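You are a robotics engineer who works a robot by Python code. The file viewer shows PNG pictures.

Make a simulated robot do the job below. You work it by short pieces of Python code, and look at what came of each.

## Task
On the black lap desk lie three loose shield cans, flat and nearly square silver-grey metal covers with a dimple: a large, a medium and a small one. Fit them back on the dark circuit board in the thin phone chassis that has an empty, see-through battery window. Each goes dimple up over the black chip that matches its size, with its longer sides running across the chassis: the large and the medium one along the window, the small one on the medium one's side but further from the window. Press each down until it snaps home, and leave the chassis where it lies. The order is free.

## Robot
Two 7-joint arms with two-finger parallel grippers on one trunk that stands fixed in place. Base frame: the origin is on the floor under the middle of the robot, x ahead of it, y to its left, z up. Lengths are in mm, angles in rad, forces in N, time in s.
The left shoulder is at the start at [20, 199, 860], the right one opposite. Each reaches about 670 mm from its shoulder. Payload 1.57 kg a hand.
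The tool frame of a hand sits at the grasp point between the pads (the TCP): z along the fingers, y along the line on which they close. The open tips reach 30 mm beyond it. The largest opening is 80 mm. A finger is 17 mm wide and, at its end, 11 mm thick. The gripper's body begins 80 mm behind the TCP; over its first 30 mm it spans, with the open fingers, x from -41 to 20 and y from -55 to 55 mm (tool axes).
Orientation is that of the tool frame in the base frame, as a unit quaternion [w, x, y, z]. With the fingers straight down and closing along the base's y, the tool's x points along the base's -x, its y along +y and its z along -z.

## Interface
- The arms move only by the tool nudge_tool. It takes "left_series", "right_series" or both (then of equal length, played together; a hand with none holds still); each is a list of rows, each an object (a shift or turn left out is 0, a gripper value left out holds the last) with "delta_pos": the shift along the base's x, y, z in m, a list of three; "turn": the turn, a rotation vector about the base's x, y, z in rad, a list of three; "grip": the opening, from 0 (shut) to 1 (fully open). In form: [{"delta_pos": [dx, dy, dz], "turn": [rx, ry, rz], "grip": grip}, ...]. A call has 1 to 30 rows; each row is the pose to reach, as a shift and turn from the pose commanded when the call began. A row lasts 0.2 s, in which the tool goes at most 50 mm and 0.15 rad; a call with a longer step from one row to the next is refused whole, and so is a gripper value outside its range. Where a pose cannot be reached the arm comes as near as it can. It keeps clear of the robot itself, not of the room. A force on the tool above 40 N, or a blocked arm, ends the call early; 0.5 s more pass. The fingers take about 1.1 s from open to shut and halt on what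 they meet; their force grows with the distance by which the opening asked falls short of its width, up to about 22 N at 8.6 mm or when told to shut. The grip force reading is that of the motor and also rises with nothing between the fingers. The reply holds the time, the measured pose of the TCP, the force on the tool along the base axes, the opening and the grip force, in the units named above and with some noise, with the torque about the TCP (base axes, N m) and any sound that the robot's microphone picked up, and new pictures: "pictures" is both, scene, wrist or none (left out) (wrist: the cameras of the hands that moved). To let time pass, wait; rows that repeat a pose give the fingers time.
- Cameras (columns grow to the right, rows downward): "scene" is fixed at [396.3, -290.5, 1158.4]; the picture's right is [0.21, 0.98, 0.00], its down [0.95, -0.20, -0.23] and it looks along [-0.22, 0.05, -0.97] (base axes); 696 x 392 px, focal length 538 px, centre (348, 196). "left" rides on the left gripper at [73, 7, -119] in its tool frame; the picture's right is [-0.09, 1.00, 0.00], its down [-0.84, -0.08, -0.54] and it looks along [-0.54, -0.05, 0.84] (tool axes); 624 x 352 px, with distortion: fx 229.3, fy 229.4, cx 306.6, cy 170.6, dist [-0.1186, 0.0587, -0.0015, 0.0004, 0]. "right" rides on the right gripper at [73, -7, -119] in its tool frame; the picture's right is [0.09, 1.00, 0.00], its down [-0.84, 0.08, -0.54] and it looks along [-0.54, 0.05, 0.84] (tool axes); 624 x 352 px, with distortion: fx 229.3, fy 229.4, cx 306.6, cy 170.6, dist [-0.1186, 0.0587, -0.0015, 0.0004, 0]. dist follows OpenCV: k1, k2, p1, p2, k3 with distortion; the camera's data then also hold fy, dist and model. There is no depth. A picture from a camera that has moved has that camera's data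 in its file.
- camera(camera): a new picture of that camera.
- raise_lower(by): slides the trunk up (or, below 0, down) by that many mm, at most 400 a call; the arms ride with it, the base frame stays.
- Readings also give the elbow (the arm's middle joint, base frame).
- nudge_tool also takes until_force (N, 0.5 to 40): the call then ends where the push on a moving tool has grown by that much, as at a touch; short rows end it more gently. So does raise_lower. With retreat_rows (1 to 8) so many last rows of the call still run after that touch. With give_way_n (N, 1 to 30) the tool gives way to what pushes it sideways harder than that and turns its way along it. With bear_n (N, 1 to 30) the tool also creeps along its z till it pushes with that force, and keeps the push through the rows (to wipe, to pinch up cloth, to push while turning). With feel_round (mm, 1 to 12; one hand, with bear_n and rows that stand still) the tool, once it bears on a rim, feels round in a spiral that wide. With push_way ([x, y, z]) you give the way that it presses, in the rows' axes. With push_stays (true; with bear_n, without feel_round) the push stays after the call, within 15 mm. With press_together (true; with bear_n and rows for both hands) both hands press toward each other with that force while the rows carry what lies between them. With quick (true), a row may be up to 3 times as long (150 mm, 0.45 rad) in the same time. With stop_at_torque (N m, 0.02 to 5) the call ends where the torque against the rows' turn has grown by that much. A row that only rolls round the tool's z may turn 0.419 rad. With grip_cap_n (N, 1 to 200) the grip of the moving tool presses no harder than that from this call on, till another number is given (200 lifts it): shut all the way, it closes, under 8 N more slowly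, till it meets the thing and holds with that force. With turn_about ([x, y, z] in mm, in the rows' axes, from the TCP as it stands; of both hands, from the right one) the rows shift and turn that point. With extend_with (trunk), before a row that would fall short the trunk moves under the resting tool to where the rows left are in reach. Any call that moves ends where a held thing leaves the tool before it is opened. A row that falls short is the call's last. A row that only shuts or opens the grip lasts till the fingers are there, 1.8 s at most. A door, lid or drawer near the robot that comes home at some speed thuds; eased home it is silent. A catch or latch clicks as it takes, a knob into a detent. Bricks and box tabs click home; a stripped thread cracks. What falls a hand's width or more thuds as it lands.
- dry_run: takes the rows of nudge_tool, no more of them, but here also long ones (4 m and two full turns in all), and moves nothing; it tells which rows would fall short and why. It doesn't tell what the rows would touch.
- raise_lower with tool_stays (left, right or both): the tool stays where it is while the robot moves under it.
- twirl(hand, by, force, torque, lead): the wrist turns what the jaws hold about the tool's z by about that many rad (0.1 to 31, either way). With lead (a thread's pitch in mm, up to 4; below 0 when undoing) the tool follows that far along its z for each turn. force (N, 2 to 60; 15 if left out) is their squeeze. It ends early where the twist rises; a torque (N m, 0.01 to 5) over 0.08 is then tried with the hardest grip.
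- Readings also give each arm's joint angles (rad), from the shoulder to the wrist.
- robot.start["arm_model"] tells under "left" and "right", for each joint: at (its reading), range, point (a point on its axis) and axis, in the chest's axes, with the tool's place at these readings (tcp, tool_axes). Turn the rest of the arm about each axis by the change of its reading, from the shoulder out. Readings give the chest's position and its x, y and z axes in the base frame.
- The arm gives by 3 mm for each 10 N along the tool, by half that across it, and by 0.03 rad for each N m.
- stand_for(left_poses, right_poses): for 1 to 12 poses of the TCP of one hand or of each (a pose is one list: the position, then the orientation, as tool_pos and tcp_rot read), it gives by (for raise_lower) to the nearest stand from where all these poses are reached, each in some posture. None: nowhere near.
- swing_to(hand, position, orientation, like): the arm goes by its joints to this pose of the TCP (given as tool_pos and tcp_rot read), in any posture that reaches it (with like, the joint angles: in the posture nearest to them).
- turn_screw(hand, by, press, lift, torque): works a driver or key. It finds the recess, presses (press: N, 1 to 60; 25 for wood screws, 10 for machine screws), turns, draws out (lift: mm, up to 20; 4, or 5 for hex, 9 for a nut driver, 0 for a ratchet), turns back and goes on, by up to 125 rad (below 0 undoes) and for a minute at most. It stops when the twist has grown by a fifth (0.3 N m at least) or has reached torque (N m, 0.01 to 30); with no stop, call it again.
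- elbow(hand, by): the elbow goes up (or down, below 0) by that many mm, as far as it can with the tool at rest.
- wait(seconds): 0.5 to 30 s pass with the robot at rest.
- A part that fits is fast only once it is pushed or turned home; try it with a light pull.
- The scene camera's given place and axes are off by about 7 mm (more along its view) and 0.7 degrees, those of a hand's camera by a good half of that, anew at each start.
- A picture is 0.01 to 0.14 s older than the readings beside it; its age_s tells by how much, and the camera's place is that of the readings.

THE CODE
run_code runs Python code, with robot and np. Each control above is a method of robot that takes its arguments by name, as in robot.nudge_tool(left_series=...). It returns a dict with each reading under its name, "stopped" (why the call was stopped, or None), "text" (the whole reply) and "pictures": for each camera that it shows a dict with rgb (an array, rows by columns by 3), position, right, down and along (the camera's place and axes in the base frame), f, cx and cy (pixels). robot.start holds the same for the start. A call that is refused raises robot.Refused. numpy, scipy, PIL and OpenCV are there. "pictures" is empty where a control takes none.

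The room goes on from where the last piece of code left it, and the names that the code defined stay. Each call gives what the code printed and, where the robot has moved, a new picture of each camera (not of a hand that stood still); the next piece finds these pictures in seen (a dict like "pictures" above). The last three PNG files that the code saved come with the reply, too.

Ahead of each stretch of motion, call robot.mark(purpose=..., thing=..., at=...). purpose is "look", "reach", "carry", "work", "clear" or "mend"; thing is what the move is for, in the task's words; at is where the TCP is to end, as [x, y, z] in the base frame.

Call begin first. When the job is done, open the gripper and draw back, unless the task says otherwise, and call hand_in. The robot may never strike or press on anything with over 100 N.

Request:
begin()

```text
The code runs in /workdir/runs/start0.
t: 0.0
left_tool_pos: [240.6, -27.2, 571.2]
left_tcp_rot: [0.0, 0.001, 1.0, 0.0]
left_ft_force: [0.0, -0.5, 0.0]
left_torque: [0.0, -0.04, -0.05]
left_opening: 79.9
left_grasp_force: 0.1
left_joint angles: [0.812, 0.012, -1.182, 1.813, 0.84, -2.011, 1.473]
left_elbow: [202.3, 176.8, 703.5]
right_tool_pos: [211.2, -277.6, 474.0]
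right_tcp_rot: [0.0, -0.001, 1.0, -0.001]
right_ft_force: [-0.2, -0.5, 0.3]
right_torque: [0.05, 0.0, -0.03]
right_opening: 79.8
right_grasp_force: 0.1
right_joint angles: [-0.187, 0.913, -0.267, 2.122, 0.777, -1.56, 0.583]
right_elbow: [16.4, -382.5, 707.9]
trunk travel left (down, up): [-235.0, 1005.0]
chest position: [-1.0, -0.1, 860.6]
chest axes: [[1.0, 0.0, 0.0], [0.0, 1.0, 0.0], [0.0, 0.0, 1.0]]
at 0 s; pictures: scene, right, left
```

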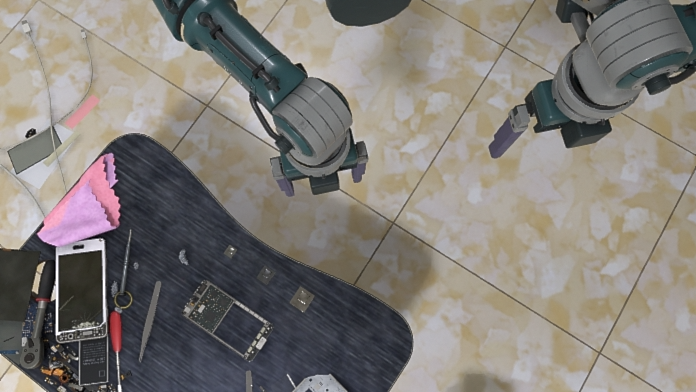

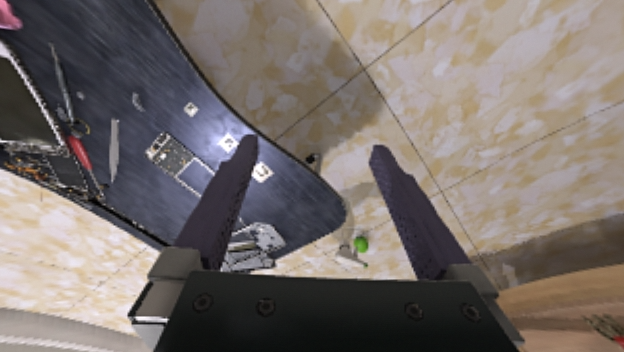

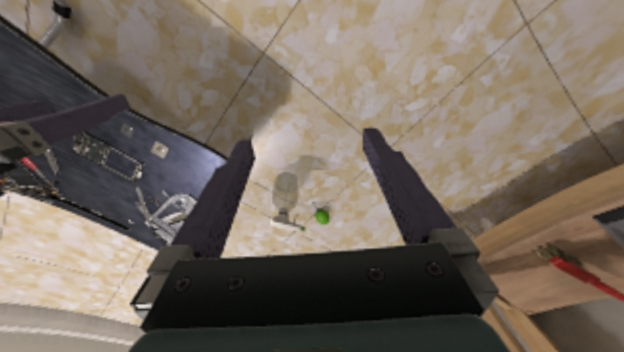

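```python
import cv2, json
from PIL import Image
s=robot.start
print(s.keys())
for k,p in s['pictures'].items():
    print(k,{a:(b if a!='rgb' else b.shape) for a,b in p.items()})
print(s['arm_model'])
def crop(p,x0,y0,x1,y1,sc,name):
    rgb=p['rgb'] if isinstance(p,dict) else p
    im=Image.fromarray(rgb[y0:y1,x0:x1]).resize(((x1-x0)*sc,(y1-y0)*sc),Image.BICUBIC); im.save(name)
crop(s['pictures']['scene'],160,230,340,380,7,'a.png')
crop(s['pictures']['right'],130,85,290,215,7,'b.png')
```

```text
dict_keys(['stopped', 'text', 't', 'left_tool_pos', 'left_tcp_rot', 'left_ft_force', 'left_torque', 'left_opening', 'left_grasp_force', 'left_joint angles', 'left_elbow', 'right_tool_pos', 'right_tcp_rot', 'right_ft_force', 'right_torque', 'right_opening', 'right_grasp_force', 'right_joint angles', 'right_elbow', 'trunk travel left (down, up)', 'chest position', 'chest axes', 'pictures', 'arm_model'])
scene {'position': array([ 396.3, -290.5, 1158.4]), 'right': array([0.206 , 0.9785, 0.    ]), 'down': array([ 0.9532, -0.2007, -0.2261]), 'along': array([-0.2213,  0.0466, -0.9741]), 'f': 538.5, 'cx': 348.0, 'cy': 196.0, 'age_s': 0.071, 'rgb': (392, 696, 3)}
right {'position': array([ 138.3, -284.1,  594.4]), 'right': array([-9.230e-02,  9.957e-01, -6.000e-04]), 'down': array([0.8366, 0.0779, 0.5422]), 'along': array([ 0.54  ,  0.0496, -0.8403]), 'f': 229.3, 'cx': 306.6, 'cy': 170.6, 'fy': 229.4, 'dist': array([-0.1186,  0.0587, -0.0015,  0.0004,  0.    ]), 'model': 'radial', 'age_s': 0.088, 'rgb': (352, 624, 3)}
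left {'position': array([167.4, -19.3, 690.5]), 'right': array([9.190e-02, 9.958e-01, 5.000e-04]), 'down': array([ 0.837 , -0.0775,  0.5416]), 'along': array([ 0.5394, -0.0493, -0.8406]), 'f': 229.3, 'cx': 306.6, 'cy': 170.6, 'fy': 229.4, 'dist': array([-0.1186,  0.0587, -0.0015,  0.0004,  0.    ]), 'model': 'radial', 'age_s': 0.069, 'rgb': (352, 624, 3)}
{'left': {'at': [0.81088, 0.01274, -1.18072, 1.8141, 0.8402, -2.0101, 1.47323], 'range': [[-1.15192, 2.96706], [-0.40143, 2.56563], [-2.56563, 2.56563], [0.03491, 2.51327], [-2.86234, 2.86234], [-2.00713, 2.00713], [-3.00197, 3.00197]], 'point': [[20.0, 137.8, 0.0], [20.0, 198.9, 0.0], [72.0, 199.9, -49.4], [200.5, 177.7, -157.8], [226.8, 108.6, -143.5], [240.0, -26.6, -79.6], [240.0, -26.6, -134.6]], 'axis': [[0.0, -1.0, 0.0], [0.6889, 0.0, 0.7249], [-0.7248, -0.0127, 0.6888], [-0.6336, -0.3802, -0.6738], [-0.0878, 0.9006, -0.4256], [-0.9953, -0.0969, 0.0004], [0.0003, 0.0004, 1.0]], 'slides': [False, False, False, False, False, False, False], 'tcp': [239.9, -26.7, -289.6], 'tool_axes': [[-1.0, 0.0005, 0.0003], [0.0005, 1.0, -0.0004], [-0.0003, -0.0004, -1.0]]}, 'right': {'at': [-0.1864, 0.91298, -0.26616, 2.12302, 0.77685, -1.55998, 0.58346], 'range': [[-1.15192, 2.96706], [-0.40143, 2.56563], [-2.56563, 2.56563], [0.03491, 2.51327], [-2.86234, 2.86234], [-2.00713, 2.00713], [-3.00197, 3.00197]], 'point': [[20.0, -137.8, 0.0], [20.0, -198.9, 0.0], [11.9, -255.7, -43.1], [16.7, -384.0, -153.7], [85.6, -360.5, -173.2], [210.8, -277.6, -174.9], [210.8, -277.6, -229.9]], 'axis': [[0.0, -1.0, 0.0], [-0.9827, 0.0, 0.1853], [-0.1133, -0.7914, -0.6007], [0.4, -0.5898, 0.7015], [0.8337, 0.5521, -0.0112], [0.5521, -0.8338, 0.0007], [0.0001, -0.0008, -1.0]], 'slides': [False, False, False, False, False, False, False], 'tcp': [210.8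, -277.7, -384.9], 'tool_axes': [[-1.0, -0.0015, -0.0001], [-0.0015, 1.0, -0.0008], [0.0001, -0.0008, -1.0]]}}
at 0 s; pictures: a.png, b.png
```

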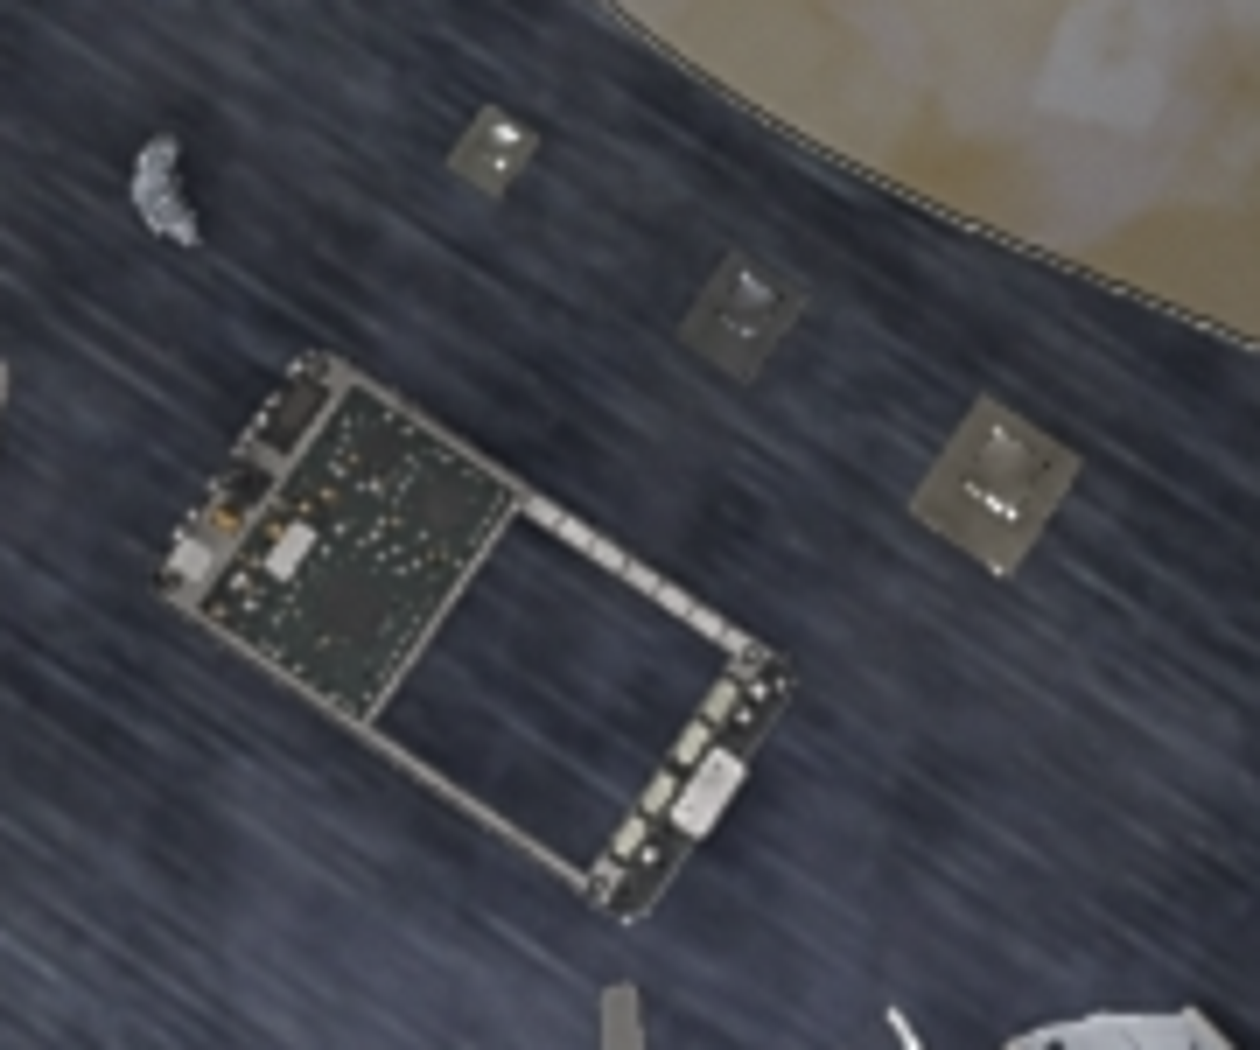

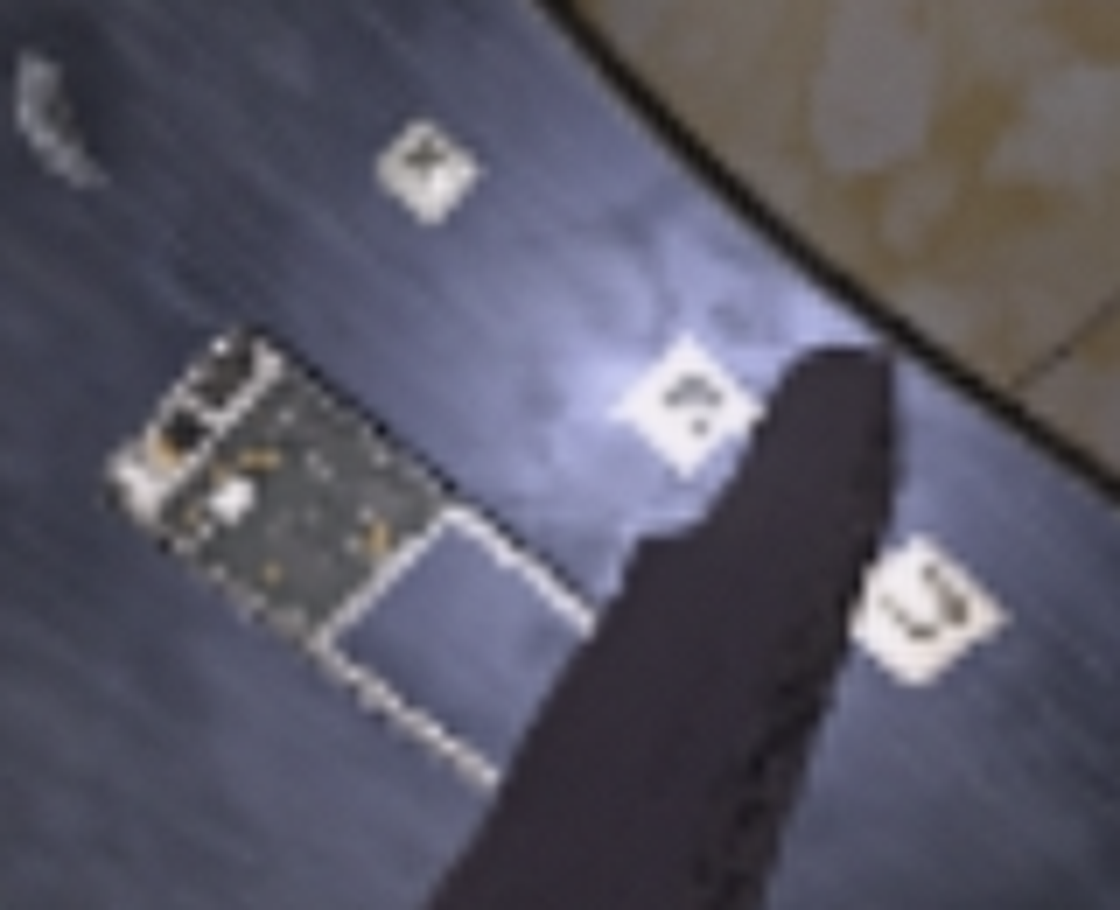

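```python
from scipy.spatial.transform import Rotation as Rot
from scipy.optimize import least_squares
def ray(p,u,v):
    if 'dist' in p:
        K=np.array([[p['f'],0,p['cx']],[0,p['fy'],p['cy']],[0,0,1]])
        x,y=cv2.undistortPointsIter(np.array([[[u,v]]],float),K,np.array(p['dist']),None,None,(3,100,1e-9))[0,0]
    else:
        x,y=(u-p['cx'])/p['f'],(v-p['cy'])/p['f']
    d=x*np.array(p['right'])+y*np.array(p['down'])+np.array(p['along'])
    return np.array(p['position'],float),d/np.linalg.norm(d)
def proj(p,X):
    X=np.atleast_2d(X)-np.array(p['position'])
    c=np.stack([X@p['right'],X@p['down'],X@p['along']],1)
    x,y=c[:,0]/c[:,2],c[:,1]/c[:,2]
    if 'dist' in p:
        k1,k2,p1,p2,k3=p['dist']; r2=x*x+y*y; k=1+k1*r2+k2*r2*r2
        x,y=x*k+2*p1*x*y+p2*(r2+2*x*x),y*k+p1*(r2+2*y*y)+2*p2*x*y
        return np.stack([x*p['f']+p['cx'],y*p['fy']+p['cy']],1)
    return np.stack([x*p['f']+p['cx'],y*p['f']+p['cy']],1)
def tri(rs):
    A=np.zeros((3,3));b=np.zeros(3)
    for o,d in rs:
        M=np.eye(3)-np.outer(d,d);A+=M;b+=M@o
    X=np.linalg.solve(A,b)
    return X,[round(float(np.linalg.norm(np.cross(X-o,d))),1) for o,d in rs]
def onz(p,u,v,z):
    o,d=ray(p,u,v); return o+d*(z-o[2])/d[2]
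def avg(cam,n=8):
    ps=[robot.camera(camera=cam)['pictures'][cam] for i in range(n)]
    p=dict(ps[-1]); p['rgbf']=np.mean([q['rgb'].astype(float) for q in ps],0); p['rgb']=p['rgbf'].round().astype(np.uint8)
    for k in ['position','right','down','along']: p[k]=np.mean([q[k] for q in ps],0)
    return p
S0=avg('scene');R0=avg('right');L0=avg('left')
crop(S0,160,230,340,380,7,'a.png')
crop(L0,60,110,190,200,8,'b.png')
print(robot.camera(camera='scene')['text'])
```

```text
taken
at 0 s; pictures: a.png, b.png
```

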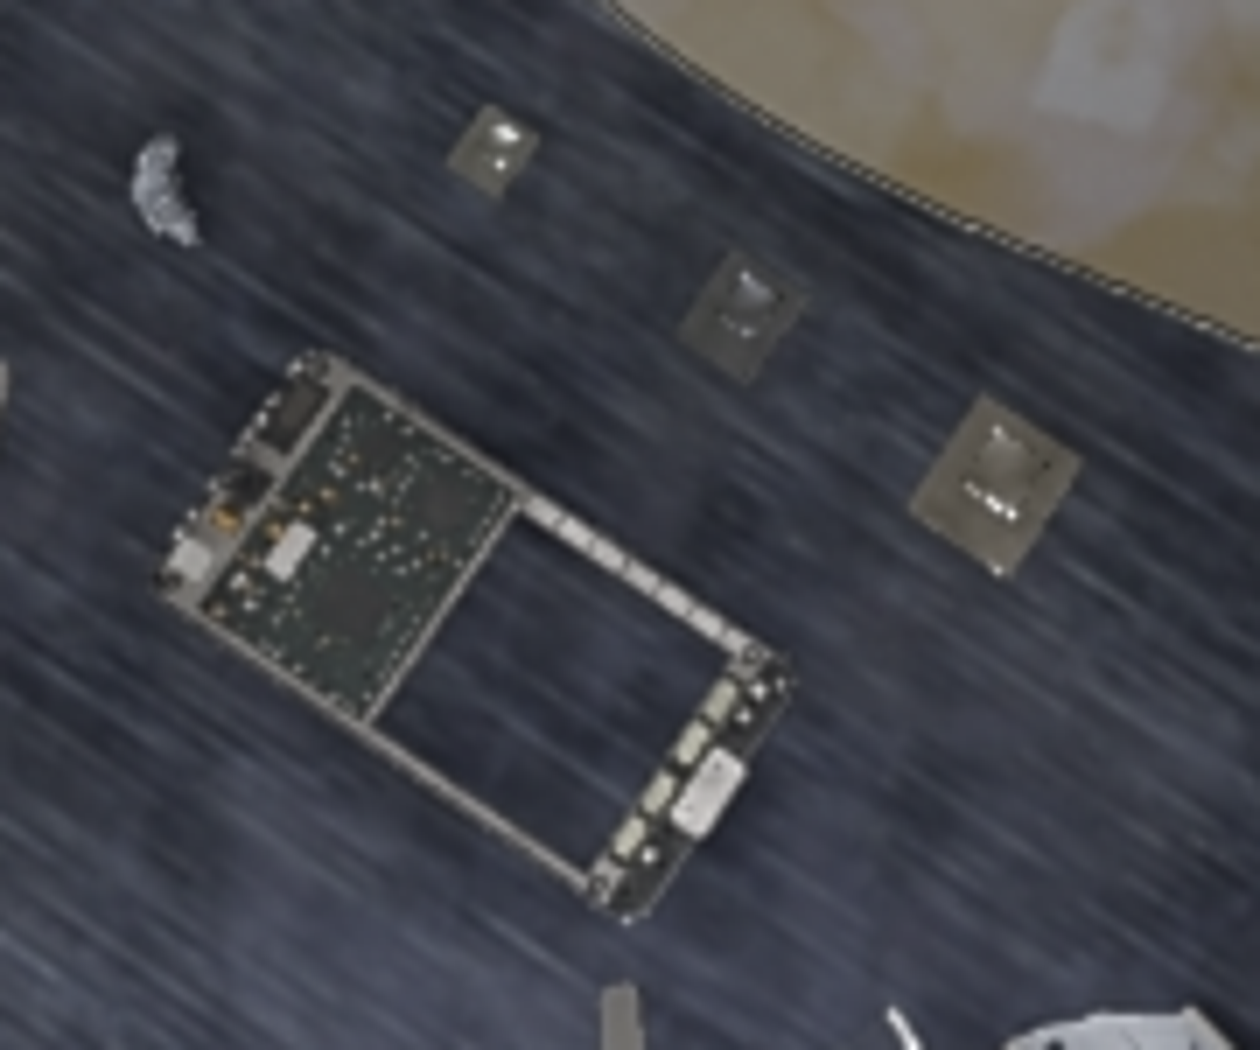

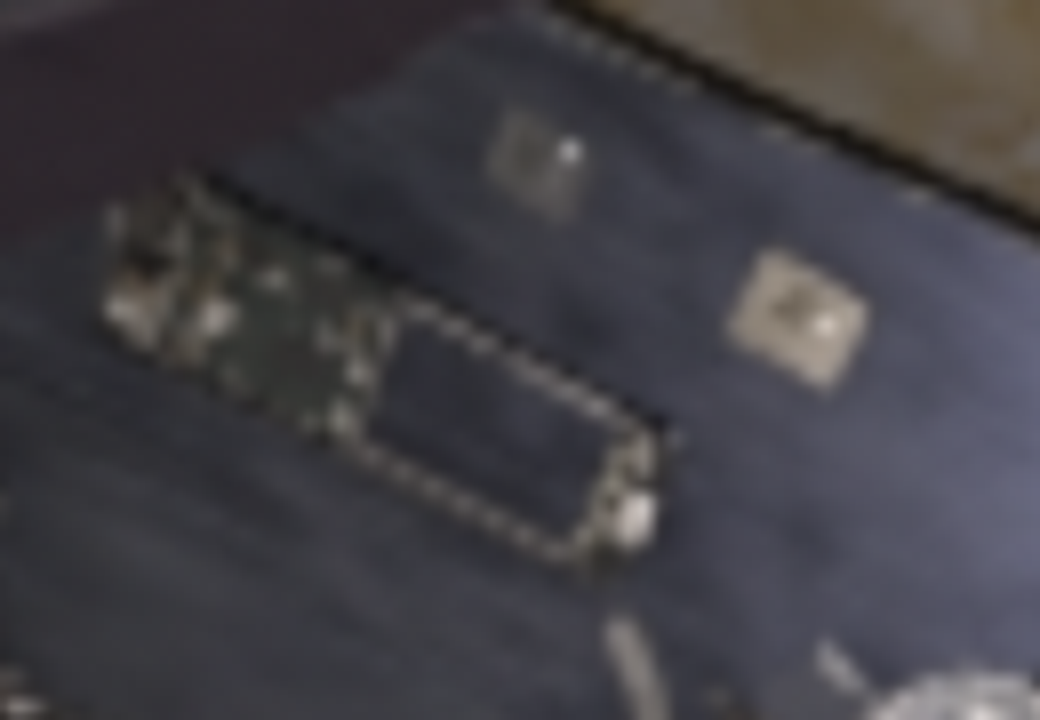

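```python
def cs(x,y): return (160+x/7-.5,230+y/7-.5)
def cr(x,y): return (130+x/7-.5,85+y/7-.5)
def cl(x,y): return (60+x/8-.5,110+y/8-.5)
print('S',tri([ray(S0,*cs(493,151)),ray(R0,*cr(428,171))]))
print('M',tri([ray(S0,*cs(742,316)),ray(R0,*cr(688,408)),ray(L0,*cl(538,165))]))
print('L',tri([ray(S0,*cs(996,486)),ray(R0,*cr(920,611)),ray(L0,*cl(798,320))]))
print('white',tri([ray(S0,*cs(290,551)),ray(R0,*cr(230,498)),ray(L0,*cl(212,318))]))
print('win',tri([ray(S0,*cs(520,510)),ray(R0,*cr(450,522)),ray(L0,*cl(403,312))]))
Z=300
for n,c in dict(S=[(489,102),(541,141),(499,201),(446,161)],M=[(735,246),(809,294),(749,387),(676,338)],L=[(986,394),(1084,461),(1005,578),(907,510)],win=[(521,511),(738,665),(587,875),(372,722)],chips=[(350,607),(443,503),(378,440)]).items():
    P=np.array([onz(S0,*cs(*q),Z) for q in c]); print(n,P.mean(0).round(1),P.round(1)); 
    for i in range(len(P)):
        d=P[(i+1)%len(P)]-P[i]; print('  ',np.linalg.norm(d).round(1),np.degrees(np.arctan2(d[1],d[0])).round(1))
```

```text
S (array([ 250.42559758, -450.99163441,  273.8950641 ]), [7.6, 7.6])
M (array([ 300.87326825, -398.72283953,  277.31164687]), [8.6, 7.1, 1.9])
L (array([ 349.59273445, -347.71242744,  279.10779049]), [8.6, 7.4, 1.6])
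white (array([ 333.29197451, -510.44751026,  277.74734903]), [7.9, 6.1, 2.3])
win (array([ 335.03984594, -456.79255757,  278.90545946]), [8.3, 5.9, 3.1])
S [ 250.9 -452.6  300. ] [[ 239.5 -451.9  300. ]
 [ 250.8 -441.6  300. ]
 [ 262.4 -453.2  300. ]
 [ 250.9 -463.6  300. ]]
   15.2 42.1
   16.4 -45.0
   15.5 -137.9
   16.3 134.1
M [ 299.5 -403.5  300. ] [[ 283.5 -402.4  300. ]
 [ 297.7 -387.8  300. ]
 [ 315.4 -404.7  300. ]
 [ 301.2 -419.   300. ]]
   20.3 45.8
   24.5 -43.6
   20.1 -134.9
   24.2 136.8
L [ 348.3 -354.5  300. ] [[ 327.9 -352.8  300. ]
 [ 347.  -334.1  300. ]
 [ 368.6 -356.2  300. ]
 [ 349.5 -374.9  300. ]]
   26.8 44.4
   30.9 -45.8
   26.7 -135.7
   30.8 134.3
win [ 372.3 -458.3  300. ] [[ 331.9 -459.3  300. ]
 [ 374.9 -417.6  300. ]
 [ 412.2 -457.6  300. ]
 [ 370.3 -498.8  300. ]]
   59.9 44.1
   54.7 -47.0
   58.7 -135.5
   55.1 134.2
chips [ 327.1 -488.1  300. ] [[ 344.8 -499.8  300. ]
 [ 326.6 -476.1  300. ]
 [ 309.8 -488.2  300. ]]
   29.9 127.5
   20.7 -144.1
   36.8 -18.4
at 0 s; pictures: none, as the robot has not moved
```

```python
R_down=Rot.from_quat([0,1,0,0])
def ori(yaw_y_deg):
    return Rot.from_euler('z',yaw_y_deg-90,degrees=True)*R_down
def q(R):
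    x,y,z,w=R.as_quat(); return [w,x,y,z]
def Rq(qq): return Rot.from_quat([qq[1],qq[2],qq[3],qq[0]])
Z=280
for n,c in dict(S=(493,151),M=(742,316),L=(996,486),cL=(350,607),cM=(443,503),cS=(378,440)).items():
    print(n,onz(S0,*cs(*c),Z).round(1))
for n,c in dict(S=(428,171),M=(688,408),L=(920,611),w=(230,498)).items():
    print(n,onz(R0,*cr(*c),Z).round(1))
for P,ys in [([350,-348,307],[44]),([301,-399,307],[44]),([250,-451,307],[134,-46]),([346,-498,310],[44,134,-46]),([346,-498,370],[44]),([328,-474,310],[44]),([311,-486,310],[134,-46])]:
    for y in ys:
        r=robot.stand_for(right_poses=[P+q(ori(y))]); print(P,y,r['text'])
```

```text
S [ 247.4 -456.5  280. ]
M [ 297.2 -406.2  280. ]
L [ 347.3 -355.9  280. ]
cL [ 343.6 -504.7  280. ]
cM [ 325.  -480.4  280. ]
cS [ 307.8 -492.8  280. ]
S [ 251.3 -440.7  280. ]
M [ 301.1 -390.7  280. ]
L [ 349.6 -340.2  280. ]
w [ 333.5 -502.5  280. ]
[350, -348, 307] 44 by: -200.0
[301, -399, 307] 44 by: -200.0
[250, -451, 307] 134 by: -200.0
[250, -451, 307] -46 by: -200.0
[346, -498, 310] 44 by: None
[346, -498, 310] 134 by: None
[346, -498, 310] -46 by: None
[346, -498, 370] 44 by: None
[328, -474, 310] 44 by: -200.0
[311, -486, 310] 134 by: -200.0
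[311, -486, 310] -46 by: -200.0
at 0 s; pictures: scene
```

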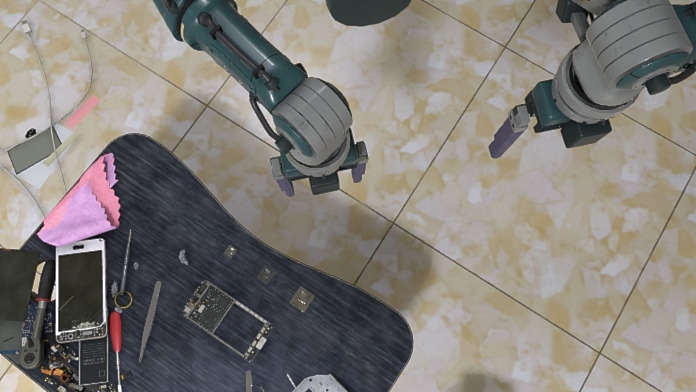

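```python
AM=robot.start['arm_model']['right']
def fk(j,AM=AM):
    R=np.eye(3);t=np.zeros(3);pts=[]
    for i in range(7):
        p=np.array(AM['point'][i]);a=np.array(AM['axis'][i]);a=a/np.linalg.norm(a)
        pts.append(R@p+t)
        Ri=Rot.from_rotvec(a*(j[i]-AM['at'][i])).as_matrix()
        t=R@(p-Ri@p)+t;R=R@Ri
    return R@np.array(AM['tcp'])+t, R@np.array(AM['tool_axes']).T,pts
lo,hi=np.array(AM['range']).T
def ik(P,R,chest_z,j0=None):
    j0=np.array(AM['at'] if j0 is None else j0)
    def f(j):
        p,M,_=fk(j); return np.r_[p+[-1,0,chest_z]-P,200*(Rot.from_matrix(M)*R.inv()).as_rotvec(),0.05*(j-j0)]
    r=least_squares(f,np.clip(j0,lo+1e-3,hi-1e-3),bounds=(lo,hi)); return r.x.round(2),np.linalg.norm(r.fun[:6]).round(2)
def oril(yaw,lean):
    return ori(yaw)*Rot.from_euler('y',-lean,degrees=True)
print(oril(44,10).as_matrix())
for cz in [660,640,626]:
  for P in ([346,-498,310],[346,-490,310],[346,-490,350]):
    for lean in [0,5,10]:
        print(cz,P,lean,ik(np.array(P),oril(44,lean),cz))
for P in ([346,-494,310],[346,-490,310],[346,-485,310],[340,-485,310]):
    print(P,robot.stand_for(right_poses=[P+q(ori(44))])['text'])
```

```text
[[-0.68410495  0.7193398   0.12062616]
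 [ 0.70841141  0.69465837 -0.12491205]
 [-0.17364818  0.         -0.98480775]]
660 [346, -498, 310] 0 (array([ 1.02,  0.72, -0.15,  0.23,  0.49, -1.36,  0.12]), np.float64(1.25))
660 [346, -498, 310] 5 (array([ 0.69,  0.83, -0.24,  0.74,  0.75, -1.44,  0.35]), np.float64(0.0))
660 [346, -498, 310] 10 (array([ 0.52,  0.88, -0.19,  0.97,  0.77, -1.4 ,  0.47]), np.float64(0.0))
660 [346, -490, 310] 0 (array([ 0.89,  0.77, -0.3 ,  0.47,  0.71, -1.44,  0.24]), np.float64(0.0))
660 [346, -490, 310] 5 (array([ 0.65,  0.84, -0.23,  0.82,  0.76, -1.46,  0.4 ]), np.float64(0.0))
660 [346, -490, 310] 10 (array([ 0.49,  0.88, -0.18,  1.03,  0.76, -1.42,  0.51]), np.float64(0.0))
660 [346, -490, 350] 0 (array([ 0.83,  0.85, -0.26,  0.72,  0.75, -1.62,  0.33]), np.float64(0.0))
660 [346, -490, 350] 5 (array([ 0.65,  0.9 , -0.2 ,  0.97,  0.79, -1.6 ,  0.45]), np.float64(0.0))
660 [346, -490, 350] 10 (array([ 0.5 ,  0.94, -0.15,  1.15,  0.8 , -1.55,  0.55]), np.float64(0.0))
640 [346, -498, 310] 0 (array([ 0.92,  0.8 , -0.3 ,  0.49,  0.71, -1.5 ,  0.23]), np.float64(0.0))
640 [346, -498, 310] 5 (array([ 0.68,  0.87, -0.22,  0.84,  0.77, -1.51,  0.39]), np.float64(0.0))
640 [346, -498, 310] 10 (array([ 0.52,  0.91, -0.17,  1.04,  0.78, -1.47,  0.49]), np.float64(0.0))
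640 [346, -490, 310] 0 (array([ 0.84,  0.82, -0.28,  0.62,  0.73, -1.54,  0.3 ]), np.float64(0.0))
640 [346, -490, 310] 5 (array([ 0.64,  0.87, -0.21,  0.91,  0.78, -1.53,  0.43]), np.float64(0.0))
640 [346, -490, 310] 10 (array([ 0.49,  0.91, -0.16,  1.1 ,  0.78, -1.49,  0.53]), np.float64(0.0))
640 [346, -490, 350] 0 (array([ 0.84,  0.87, -0.25,  0.79,  0.76, -1.69,  0.36]), np.float64(0.0))
640 [346, -490, 350] 5 (array([ 0.67,  0.92, -0.19,  1.02,  0.8 , -1.66,  0.47]), np.float64(0.0))
640 [346, -490, 350] 10 (array([ 0.52,  0.96, -0.14,  1.19,  0.81, -1.61,  0.56]), np.float64(0.0))
626 [346, -498, 310] 0 (array([ 0.9 ,  0.83, -0.29,  0.58,  0.72, -1.56,  0.27]), np.float64(0.0))
626 [346, -498, 310] 5 (array([ 0.68,  0.89, -0.21,  0.89,  0.78, -1.56,  0.4 ]), np.float64(0.0))
626 [346, -498, 310] 10 (array([ 0.52,  0.93, -0.16,  1.08,  0.79, -1.52,  0.51]), np.float64(0.0))
626 [346, -490, 310] 0 (array([ 0.83,  0.84, -0.26,  0.69,  0.74, -1.6 ,  0.32]), np.float64(0.0))
626 [346, -490, 310] 5 (array([ 0.65,  0.89, -0.2 ,  0.95,  0.78, -1.58,  0.45]), np.float64(0.0))
626 [346, -490, 310] 10 (array([ 0.5 ,  0.93, -0.15,  1.14,  0.79, -1.53,  0.54]), np.float64(0.0))
626 [346, -490, 350] 0 (array([ 0.86,  0.89, -0.25,  0.82,  0.76, -1.73,  0.37]), np.float64(0.0))
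626 [346, -490, 350] 5 (array([ 0.69,  0.94, -0.19,  1.05,  0.8 , -1.7 ,  0.47]), np.float64(0.0))
626 [346, -490, 350] 10 (array([ 0.54,  0.98, -0.14,  1.22,  0.82, -1.65,  0.57]), np.float64(0.0))
[346, -494, 310] by: None
[346, -490, 310] by: None
[346, -485, 310] by: None
[340, -485, 310] by: None
at 0 s; pictures: scene
```

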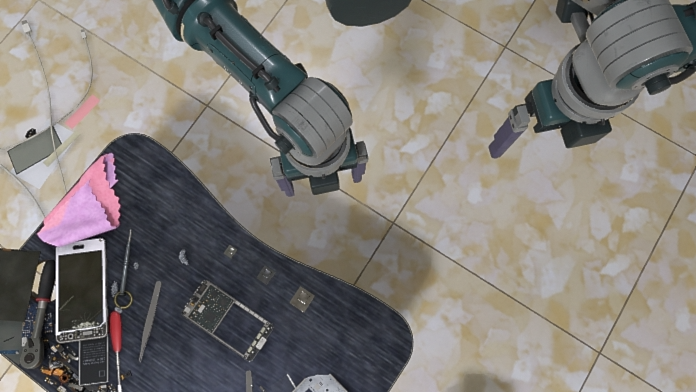

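```python
rs=[robot.camera(camera='right') for i in range(6)]
print(rs[0].keys())
for r in rs: print(r['pictures']['right']['position'],r['pictures']['right']['along'], r.get('right_tool_pos'))
print(np.std([r['pictures']['right']['rgb'].astype(float) for r in rs],0).mean())
def rows(dp,rv=(0,0,0),g0=None,g1=None,n=None,vmax=30,wmax=0.11):
    dp=np.array(dp,float);rv=np.array(rv,float)
    if n is None: n=int(max(2,np.ceil(1.5*np.linalg.norm(dp)/vmax),np.ceil(1.5*np.linalg.norm(rv)/wmax)))
    out=[]
    for i in range(1,n+1):
        t=i/n;s_=t*t*(3-2*t)
        d={'delta_pos':(dp*s_/1000).tolist(),'turn':(rv*s_).tolist()}
        if g1 is not None: d['grip']=float(g1)
        out.append(d)
    return out
rw=rows([349-211.2,-345+277.6,420-474],[0,0,np.radians(-46)],g1=0.55)
print(len(rw),robot.dry_run(right_series=rw)['text'])
print(ik(np.array([349,-345,420]),ori(44),860),ik(np.array([349,-345,420]),ori(44),630))
```

```text
dict_keys(['stopped', 'text', 'taken', 'pictures'])
[ 138.3 -284.1  594.4] [ 0.54    0.0496 -0.8403] None
[ 138.3 -284.1  594.4] [ 0.54    0.0496 -0.8403] None
[ 138.3 -284.1  594.4] [ 0.54    0.0496 -0.8403] None
[ 138.3 -284.1  594.4] [ 0.54    0.0496 -0.8403] None
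[ 138.3 -284.1  594.4] [ 0.54    0.0496 -0.8403] None
[ 138.3 -284.1  594.4] [ 0.54    0.0496 -0.8403] None
3.1134253935095297
11 every row is in reach
(array([ 0.47,  0.55, -0.32,  1.01,  0.64, -1.41,  0.75]), np.float64(0.0)) (array([ 0.84,  0.94, -0.47,  1.58,  1.13, -2.01,  1.11]), np.float64(0.0))
at 0 s; pictures: scene
```

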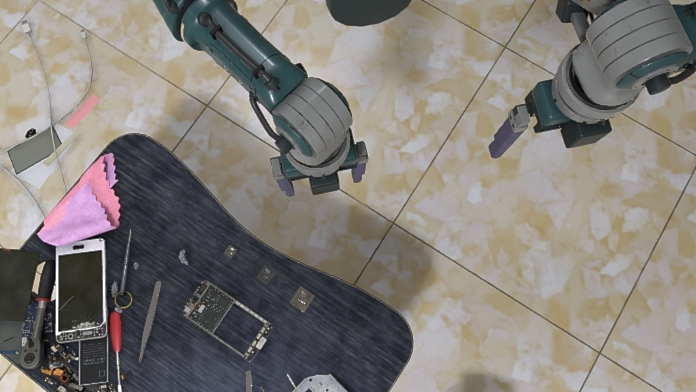

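```python
views={'R0':R0}
log=[]
def show(r):
    global last
    last=r; log.append(r)
    R=Rq(r['right_tcp_rot']).as_matrix()
    print('t',r['t'],'pos',r['right_tool_pos'],'yaw %.2f'%np.degrees(np.arctan2(R[1,1],R[0,1])),'z-axis',R[:,2].round(4),'F',r['right_ft_force'],'T',r['right_torque'],'open',r['right_opening'],'gf',r['right_grasp_force'],'stop',r['stopped'])
    print('  joints',r['right_joint angles'],'chest',r['chest position'], {k:v for k,v in r.items() if k not in robot.start})
robot.mark(purpose='reach',thing='large shield can',at=[349,-345,430])
r=robot.nudge_tool(right_series=rows([349-211.2,-345+277.6,430-474],[0,0,np.radians(-46)],g1=0.55)); show(r)
views['R1']=avg('right',12)
crop(views['R1'],0,0,624,352,2,'a.png')
```

```text
t 2.8 pos [349.1, -344.6, 431.4] yaw 44.10 z-axis [-8.0e-04 -1.8e-03 -1.0e+00] F [0.1, -0.7, -0.2] T [-0.01, -0.01, -0.01] open 43.9 gf 0.0 stop None
  joints [0.456, 0.565, -0.293, 1.077, 0.632, -1.463, 0.763] chest [-0.9, -0.2, 860.6] {"right joints allow a turn about the tool's z of": [2.967, -4.014]}
at 3 s; pictures: scene, right, a.png
```

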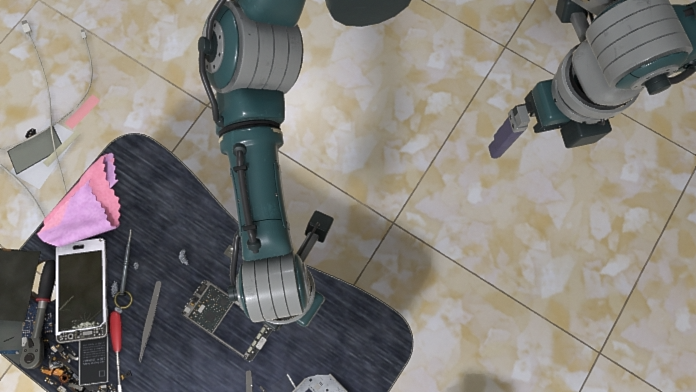

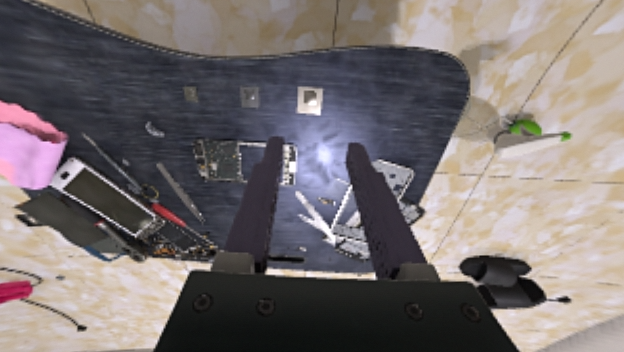

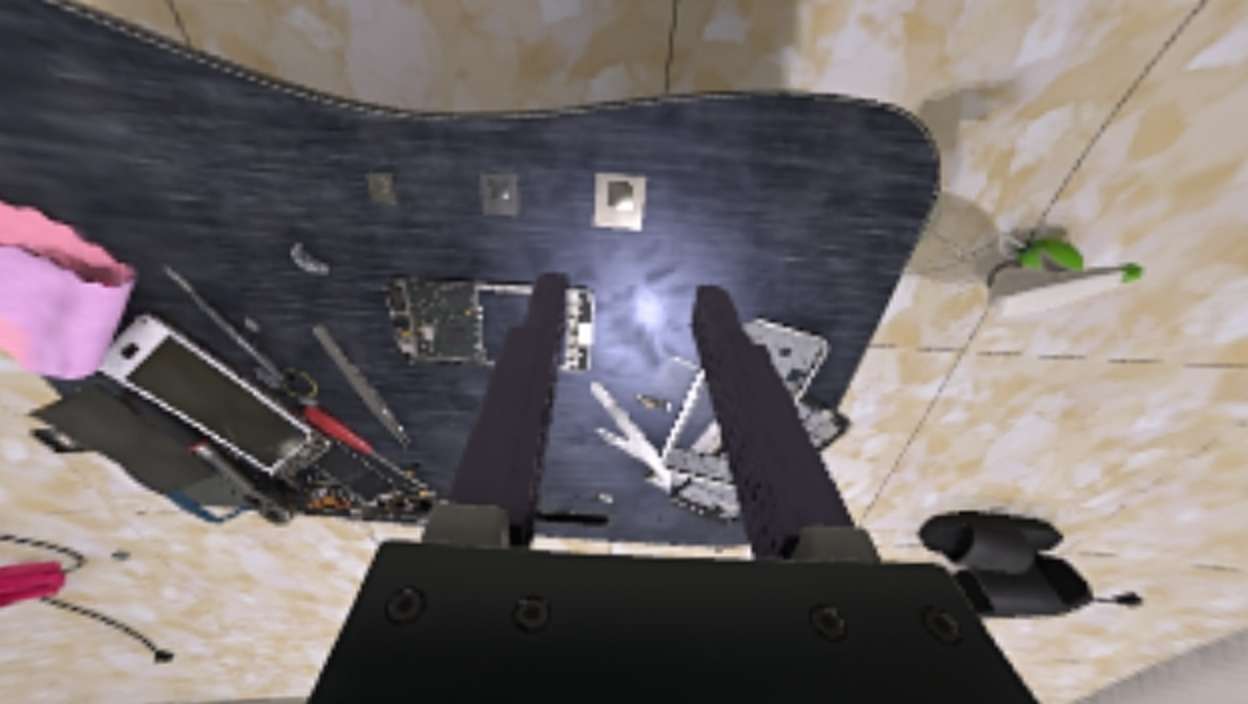

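```python
R1=views['R1']; R1['r']=last; R0['r']=robot.start
def c2(x,y): return (x/2-.5,y/2-.5)
print('S',tri([ray(R1,*c2(382,189)),ray(R0,*cr(428,171))]))
print('M',tri([ray(R1,*c2(500,194.5)),ray(R0,*cr(688,408))]))
print('L',tri([ray(R1,*c2(619,202)),ray(R0,*cr(920,611))]))
def ortho(p,c,z,w,h,sc=8,yaw=44,gain=1,interp=cv2.INTER_CUBIC):
    # picture right = direction yaw, picture down = yaw-90
    a=np.radians(yaw);ex=np.array([np.cos(a),np.sin(a),0]);ey=np.array([np.sin(a),-np.cos(a),0])
    U,V=np.meshgrid((np.arange(int(w*sc))+.5)/sc-w/2,(np.arange(int(h*sc))+.5)/sc-h/2)
    X=np.array([c[0],c[1],z])+U[...,None]*ex+V[...,None]*ey
    uv=proj(p,X.reshape(-1,3)).reshape(*U.shape,2).astype(np.float32)
    return cv2.remap(p['rgbf'].astype(np.float32),uv[...,0],uv[...,1],interp)*gain
def save(im,n): Image.fromarray(np.clip(im,0,255).astype(np.uint8)).save(n)
crop(R1,180,75,380,195,6,'a.png')
```

```text
S (array([ 253.2777449 , -444.83149934,  275.70842469]), [1.8, 1.8])
M (array([ 303.75147631, -393.90740245,  275.46883168]), [1.6, 1.6])
L (array([ 354.38509127, -343.34117222,  273.27516159]), [2.0, 2.0])
at 3 s; pictures: a.png
```

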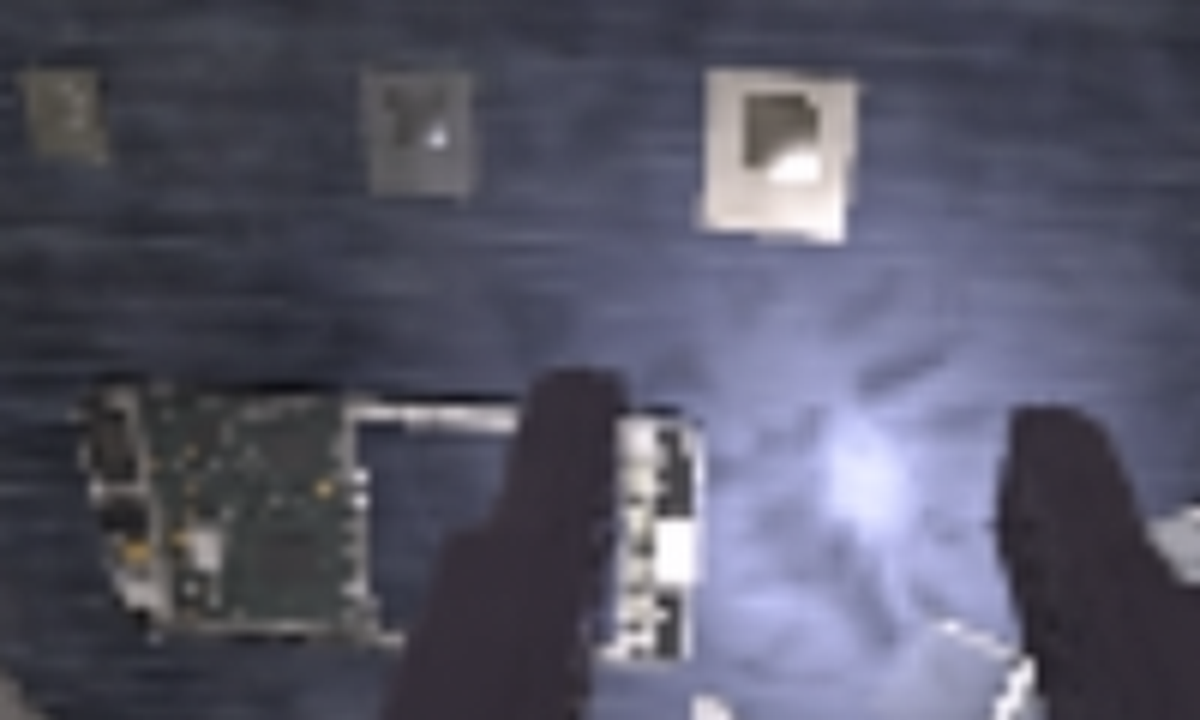

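```python
robot.mark(purpose='reach',thing='large shield can',at=[349,-345,371])
r=robot.raise_lower(by=-170,tool_stays='right'); show(r); print(r['left_tool_pos'])
if r['stopped'] is None and r['right_tool_pos'][2]>420:
    r=robot.raise_lower(by=-60); show(r); print(r['left_tool_pos'],r['trunk travel left (down, up)'])
def snap(n,k=12):
    p=avg('right',k);p['r']=last;views[n]=p;return p
R2=snap('R2')
crop(R2,130,80,400,230,5,'a.png')
```

```text
t 5.7 pos [348.9, -345.6, 431.8] yaw 44.20 z-axis [-8.0e-04 -1.8e-03 -1.0e+00] F [-0.1, 0.2, 0.2] T [0.01, -0.02, -0.01] open 43.9 gf 0.1 stop None
  joints [0.614, 0.766, -0.22, 1.567, 0.853, -2.025, 0.972] chest [-0.0, 1.3, 690.2] {}
[239.6, -26.9, 401.0]
t 7.1 pos [349.1, -345.1, 372.7] yaw 44.20 z-axis [-8.0e-04 -1.8e-03 -1.0e+00] F [0.6, -0.6, 0.3] T [0.0, 0.0, 0.03] open 43.9 gf 0.0 stop None
  joints [0.62, 0.784, -0.243, 1.567, 0.876, -2.009, 0.984] chest [-0.2, 0.1, 630.9] {}
[239.7, -26.7, 341.2] [-5.0, 1235.0]
at 7 s; pictures: scene, right, left, a.png
```

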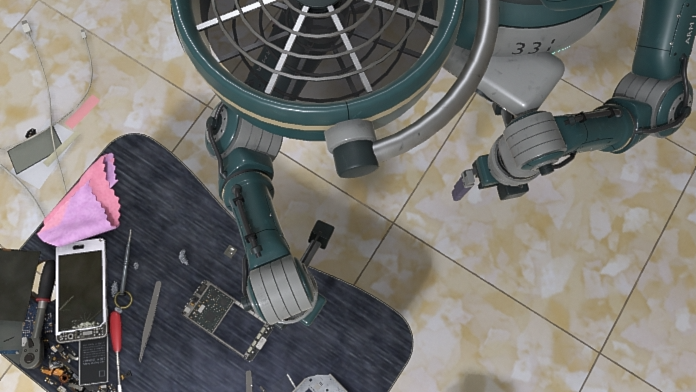

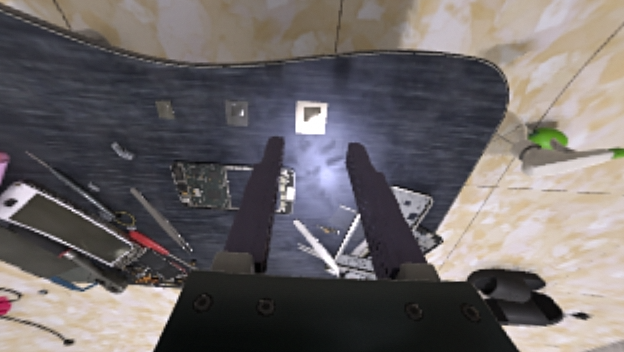

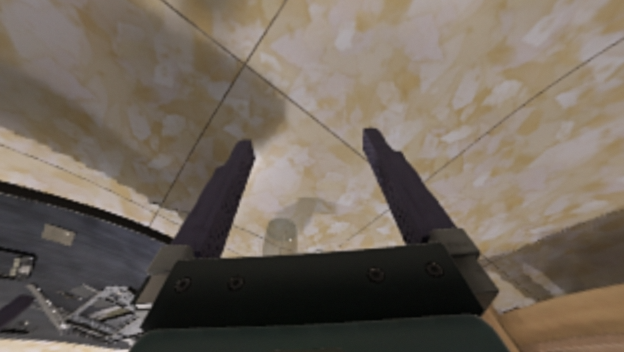

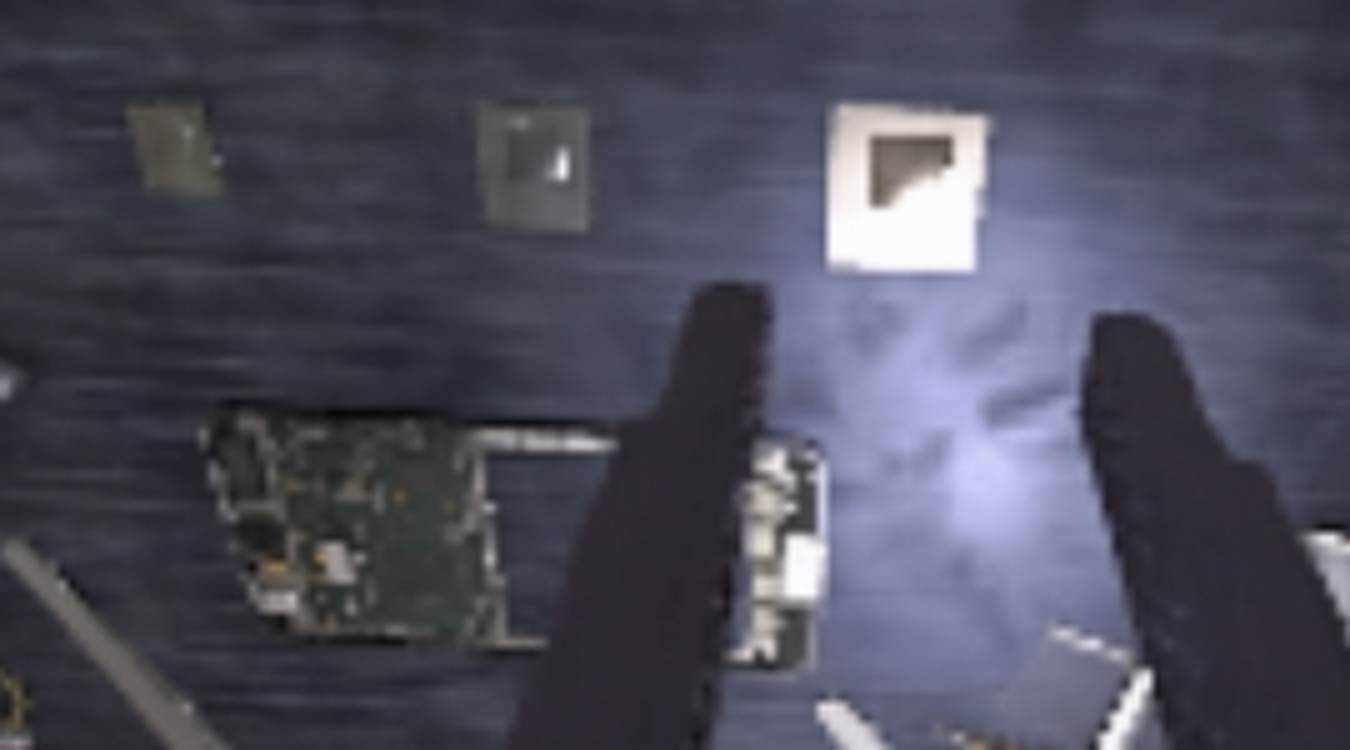

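```python
def toolT(p):
    r=p['r']; return np.array(r['right_tool_pos']),Rq(r['right_tcp_rot']).as_matrix()
for n,p in views.items():
    t,R=toolT(p); print(n,(R.T@(p['position']-t)).round(2),(R.T@np.stack([p['right'],p['down'],p['along']],1)).T.round(4).tolist())
im=np.vstack([R0['rgbf'][125:215,215:425],R2['rgbf'][125:215,215:425]])
im=(np.clip(im/255,0,1)**0.6*255).astype(np.uint8)
crop(im,0,0,210,180,6,'a.png')
save(np.hstack([ortho(views[n],(330,-450),275,400,350,1.2) for n in ['R0','R1','R2']]),'b.png')
```

```text
R0 [  72.91   -6.59 -120.39] [[0.0903, 0.9959, -0.0014], [-0.8368, 0.0751, -0.5424], [-0.5401, 0.0502, 0.8402]]
R1 [  72.44   -6.24 -117.75] [[0.0913, 0.9959, 0.0001], [-0.8374, 0.0769, -0.5412], [-0.539, 0.0493, 0.8408]]
R2 [  73.3    -6.54 -116.45] [[0.0906, 0.9959, -0.0006], [-0.8381, 0.0758, -0.5403], [-0.538, 0.0495, 0.8415]]
at 7 s; pictures: a.png, b.png
```

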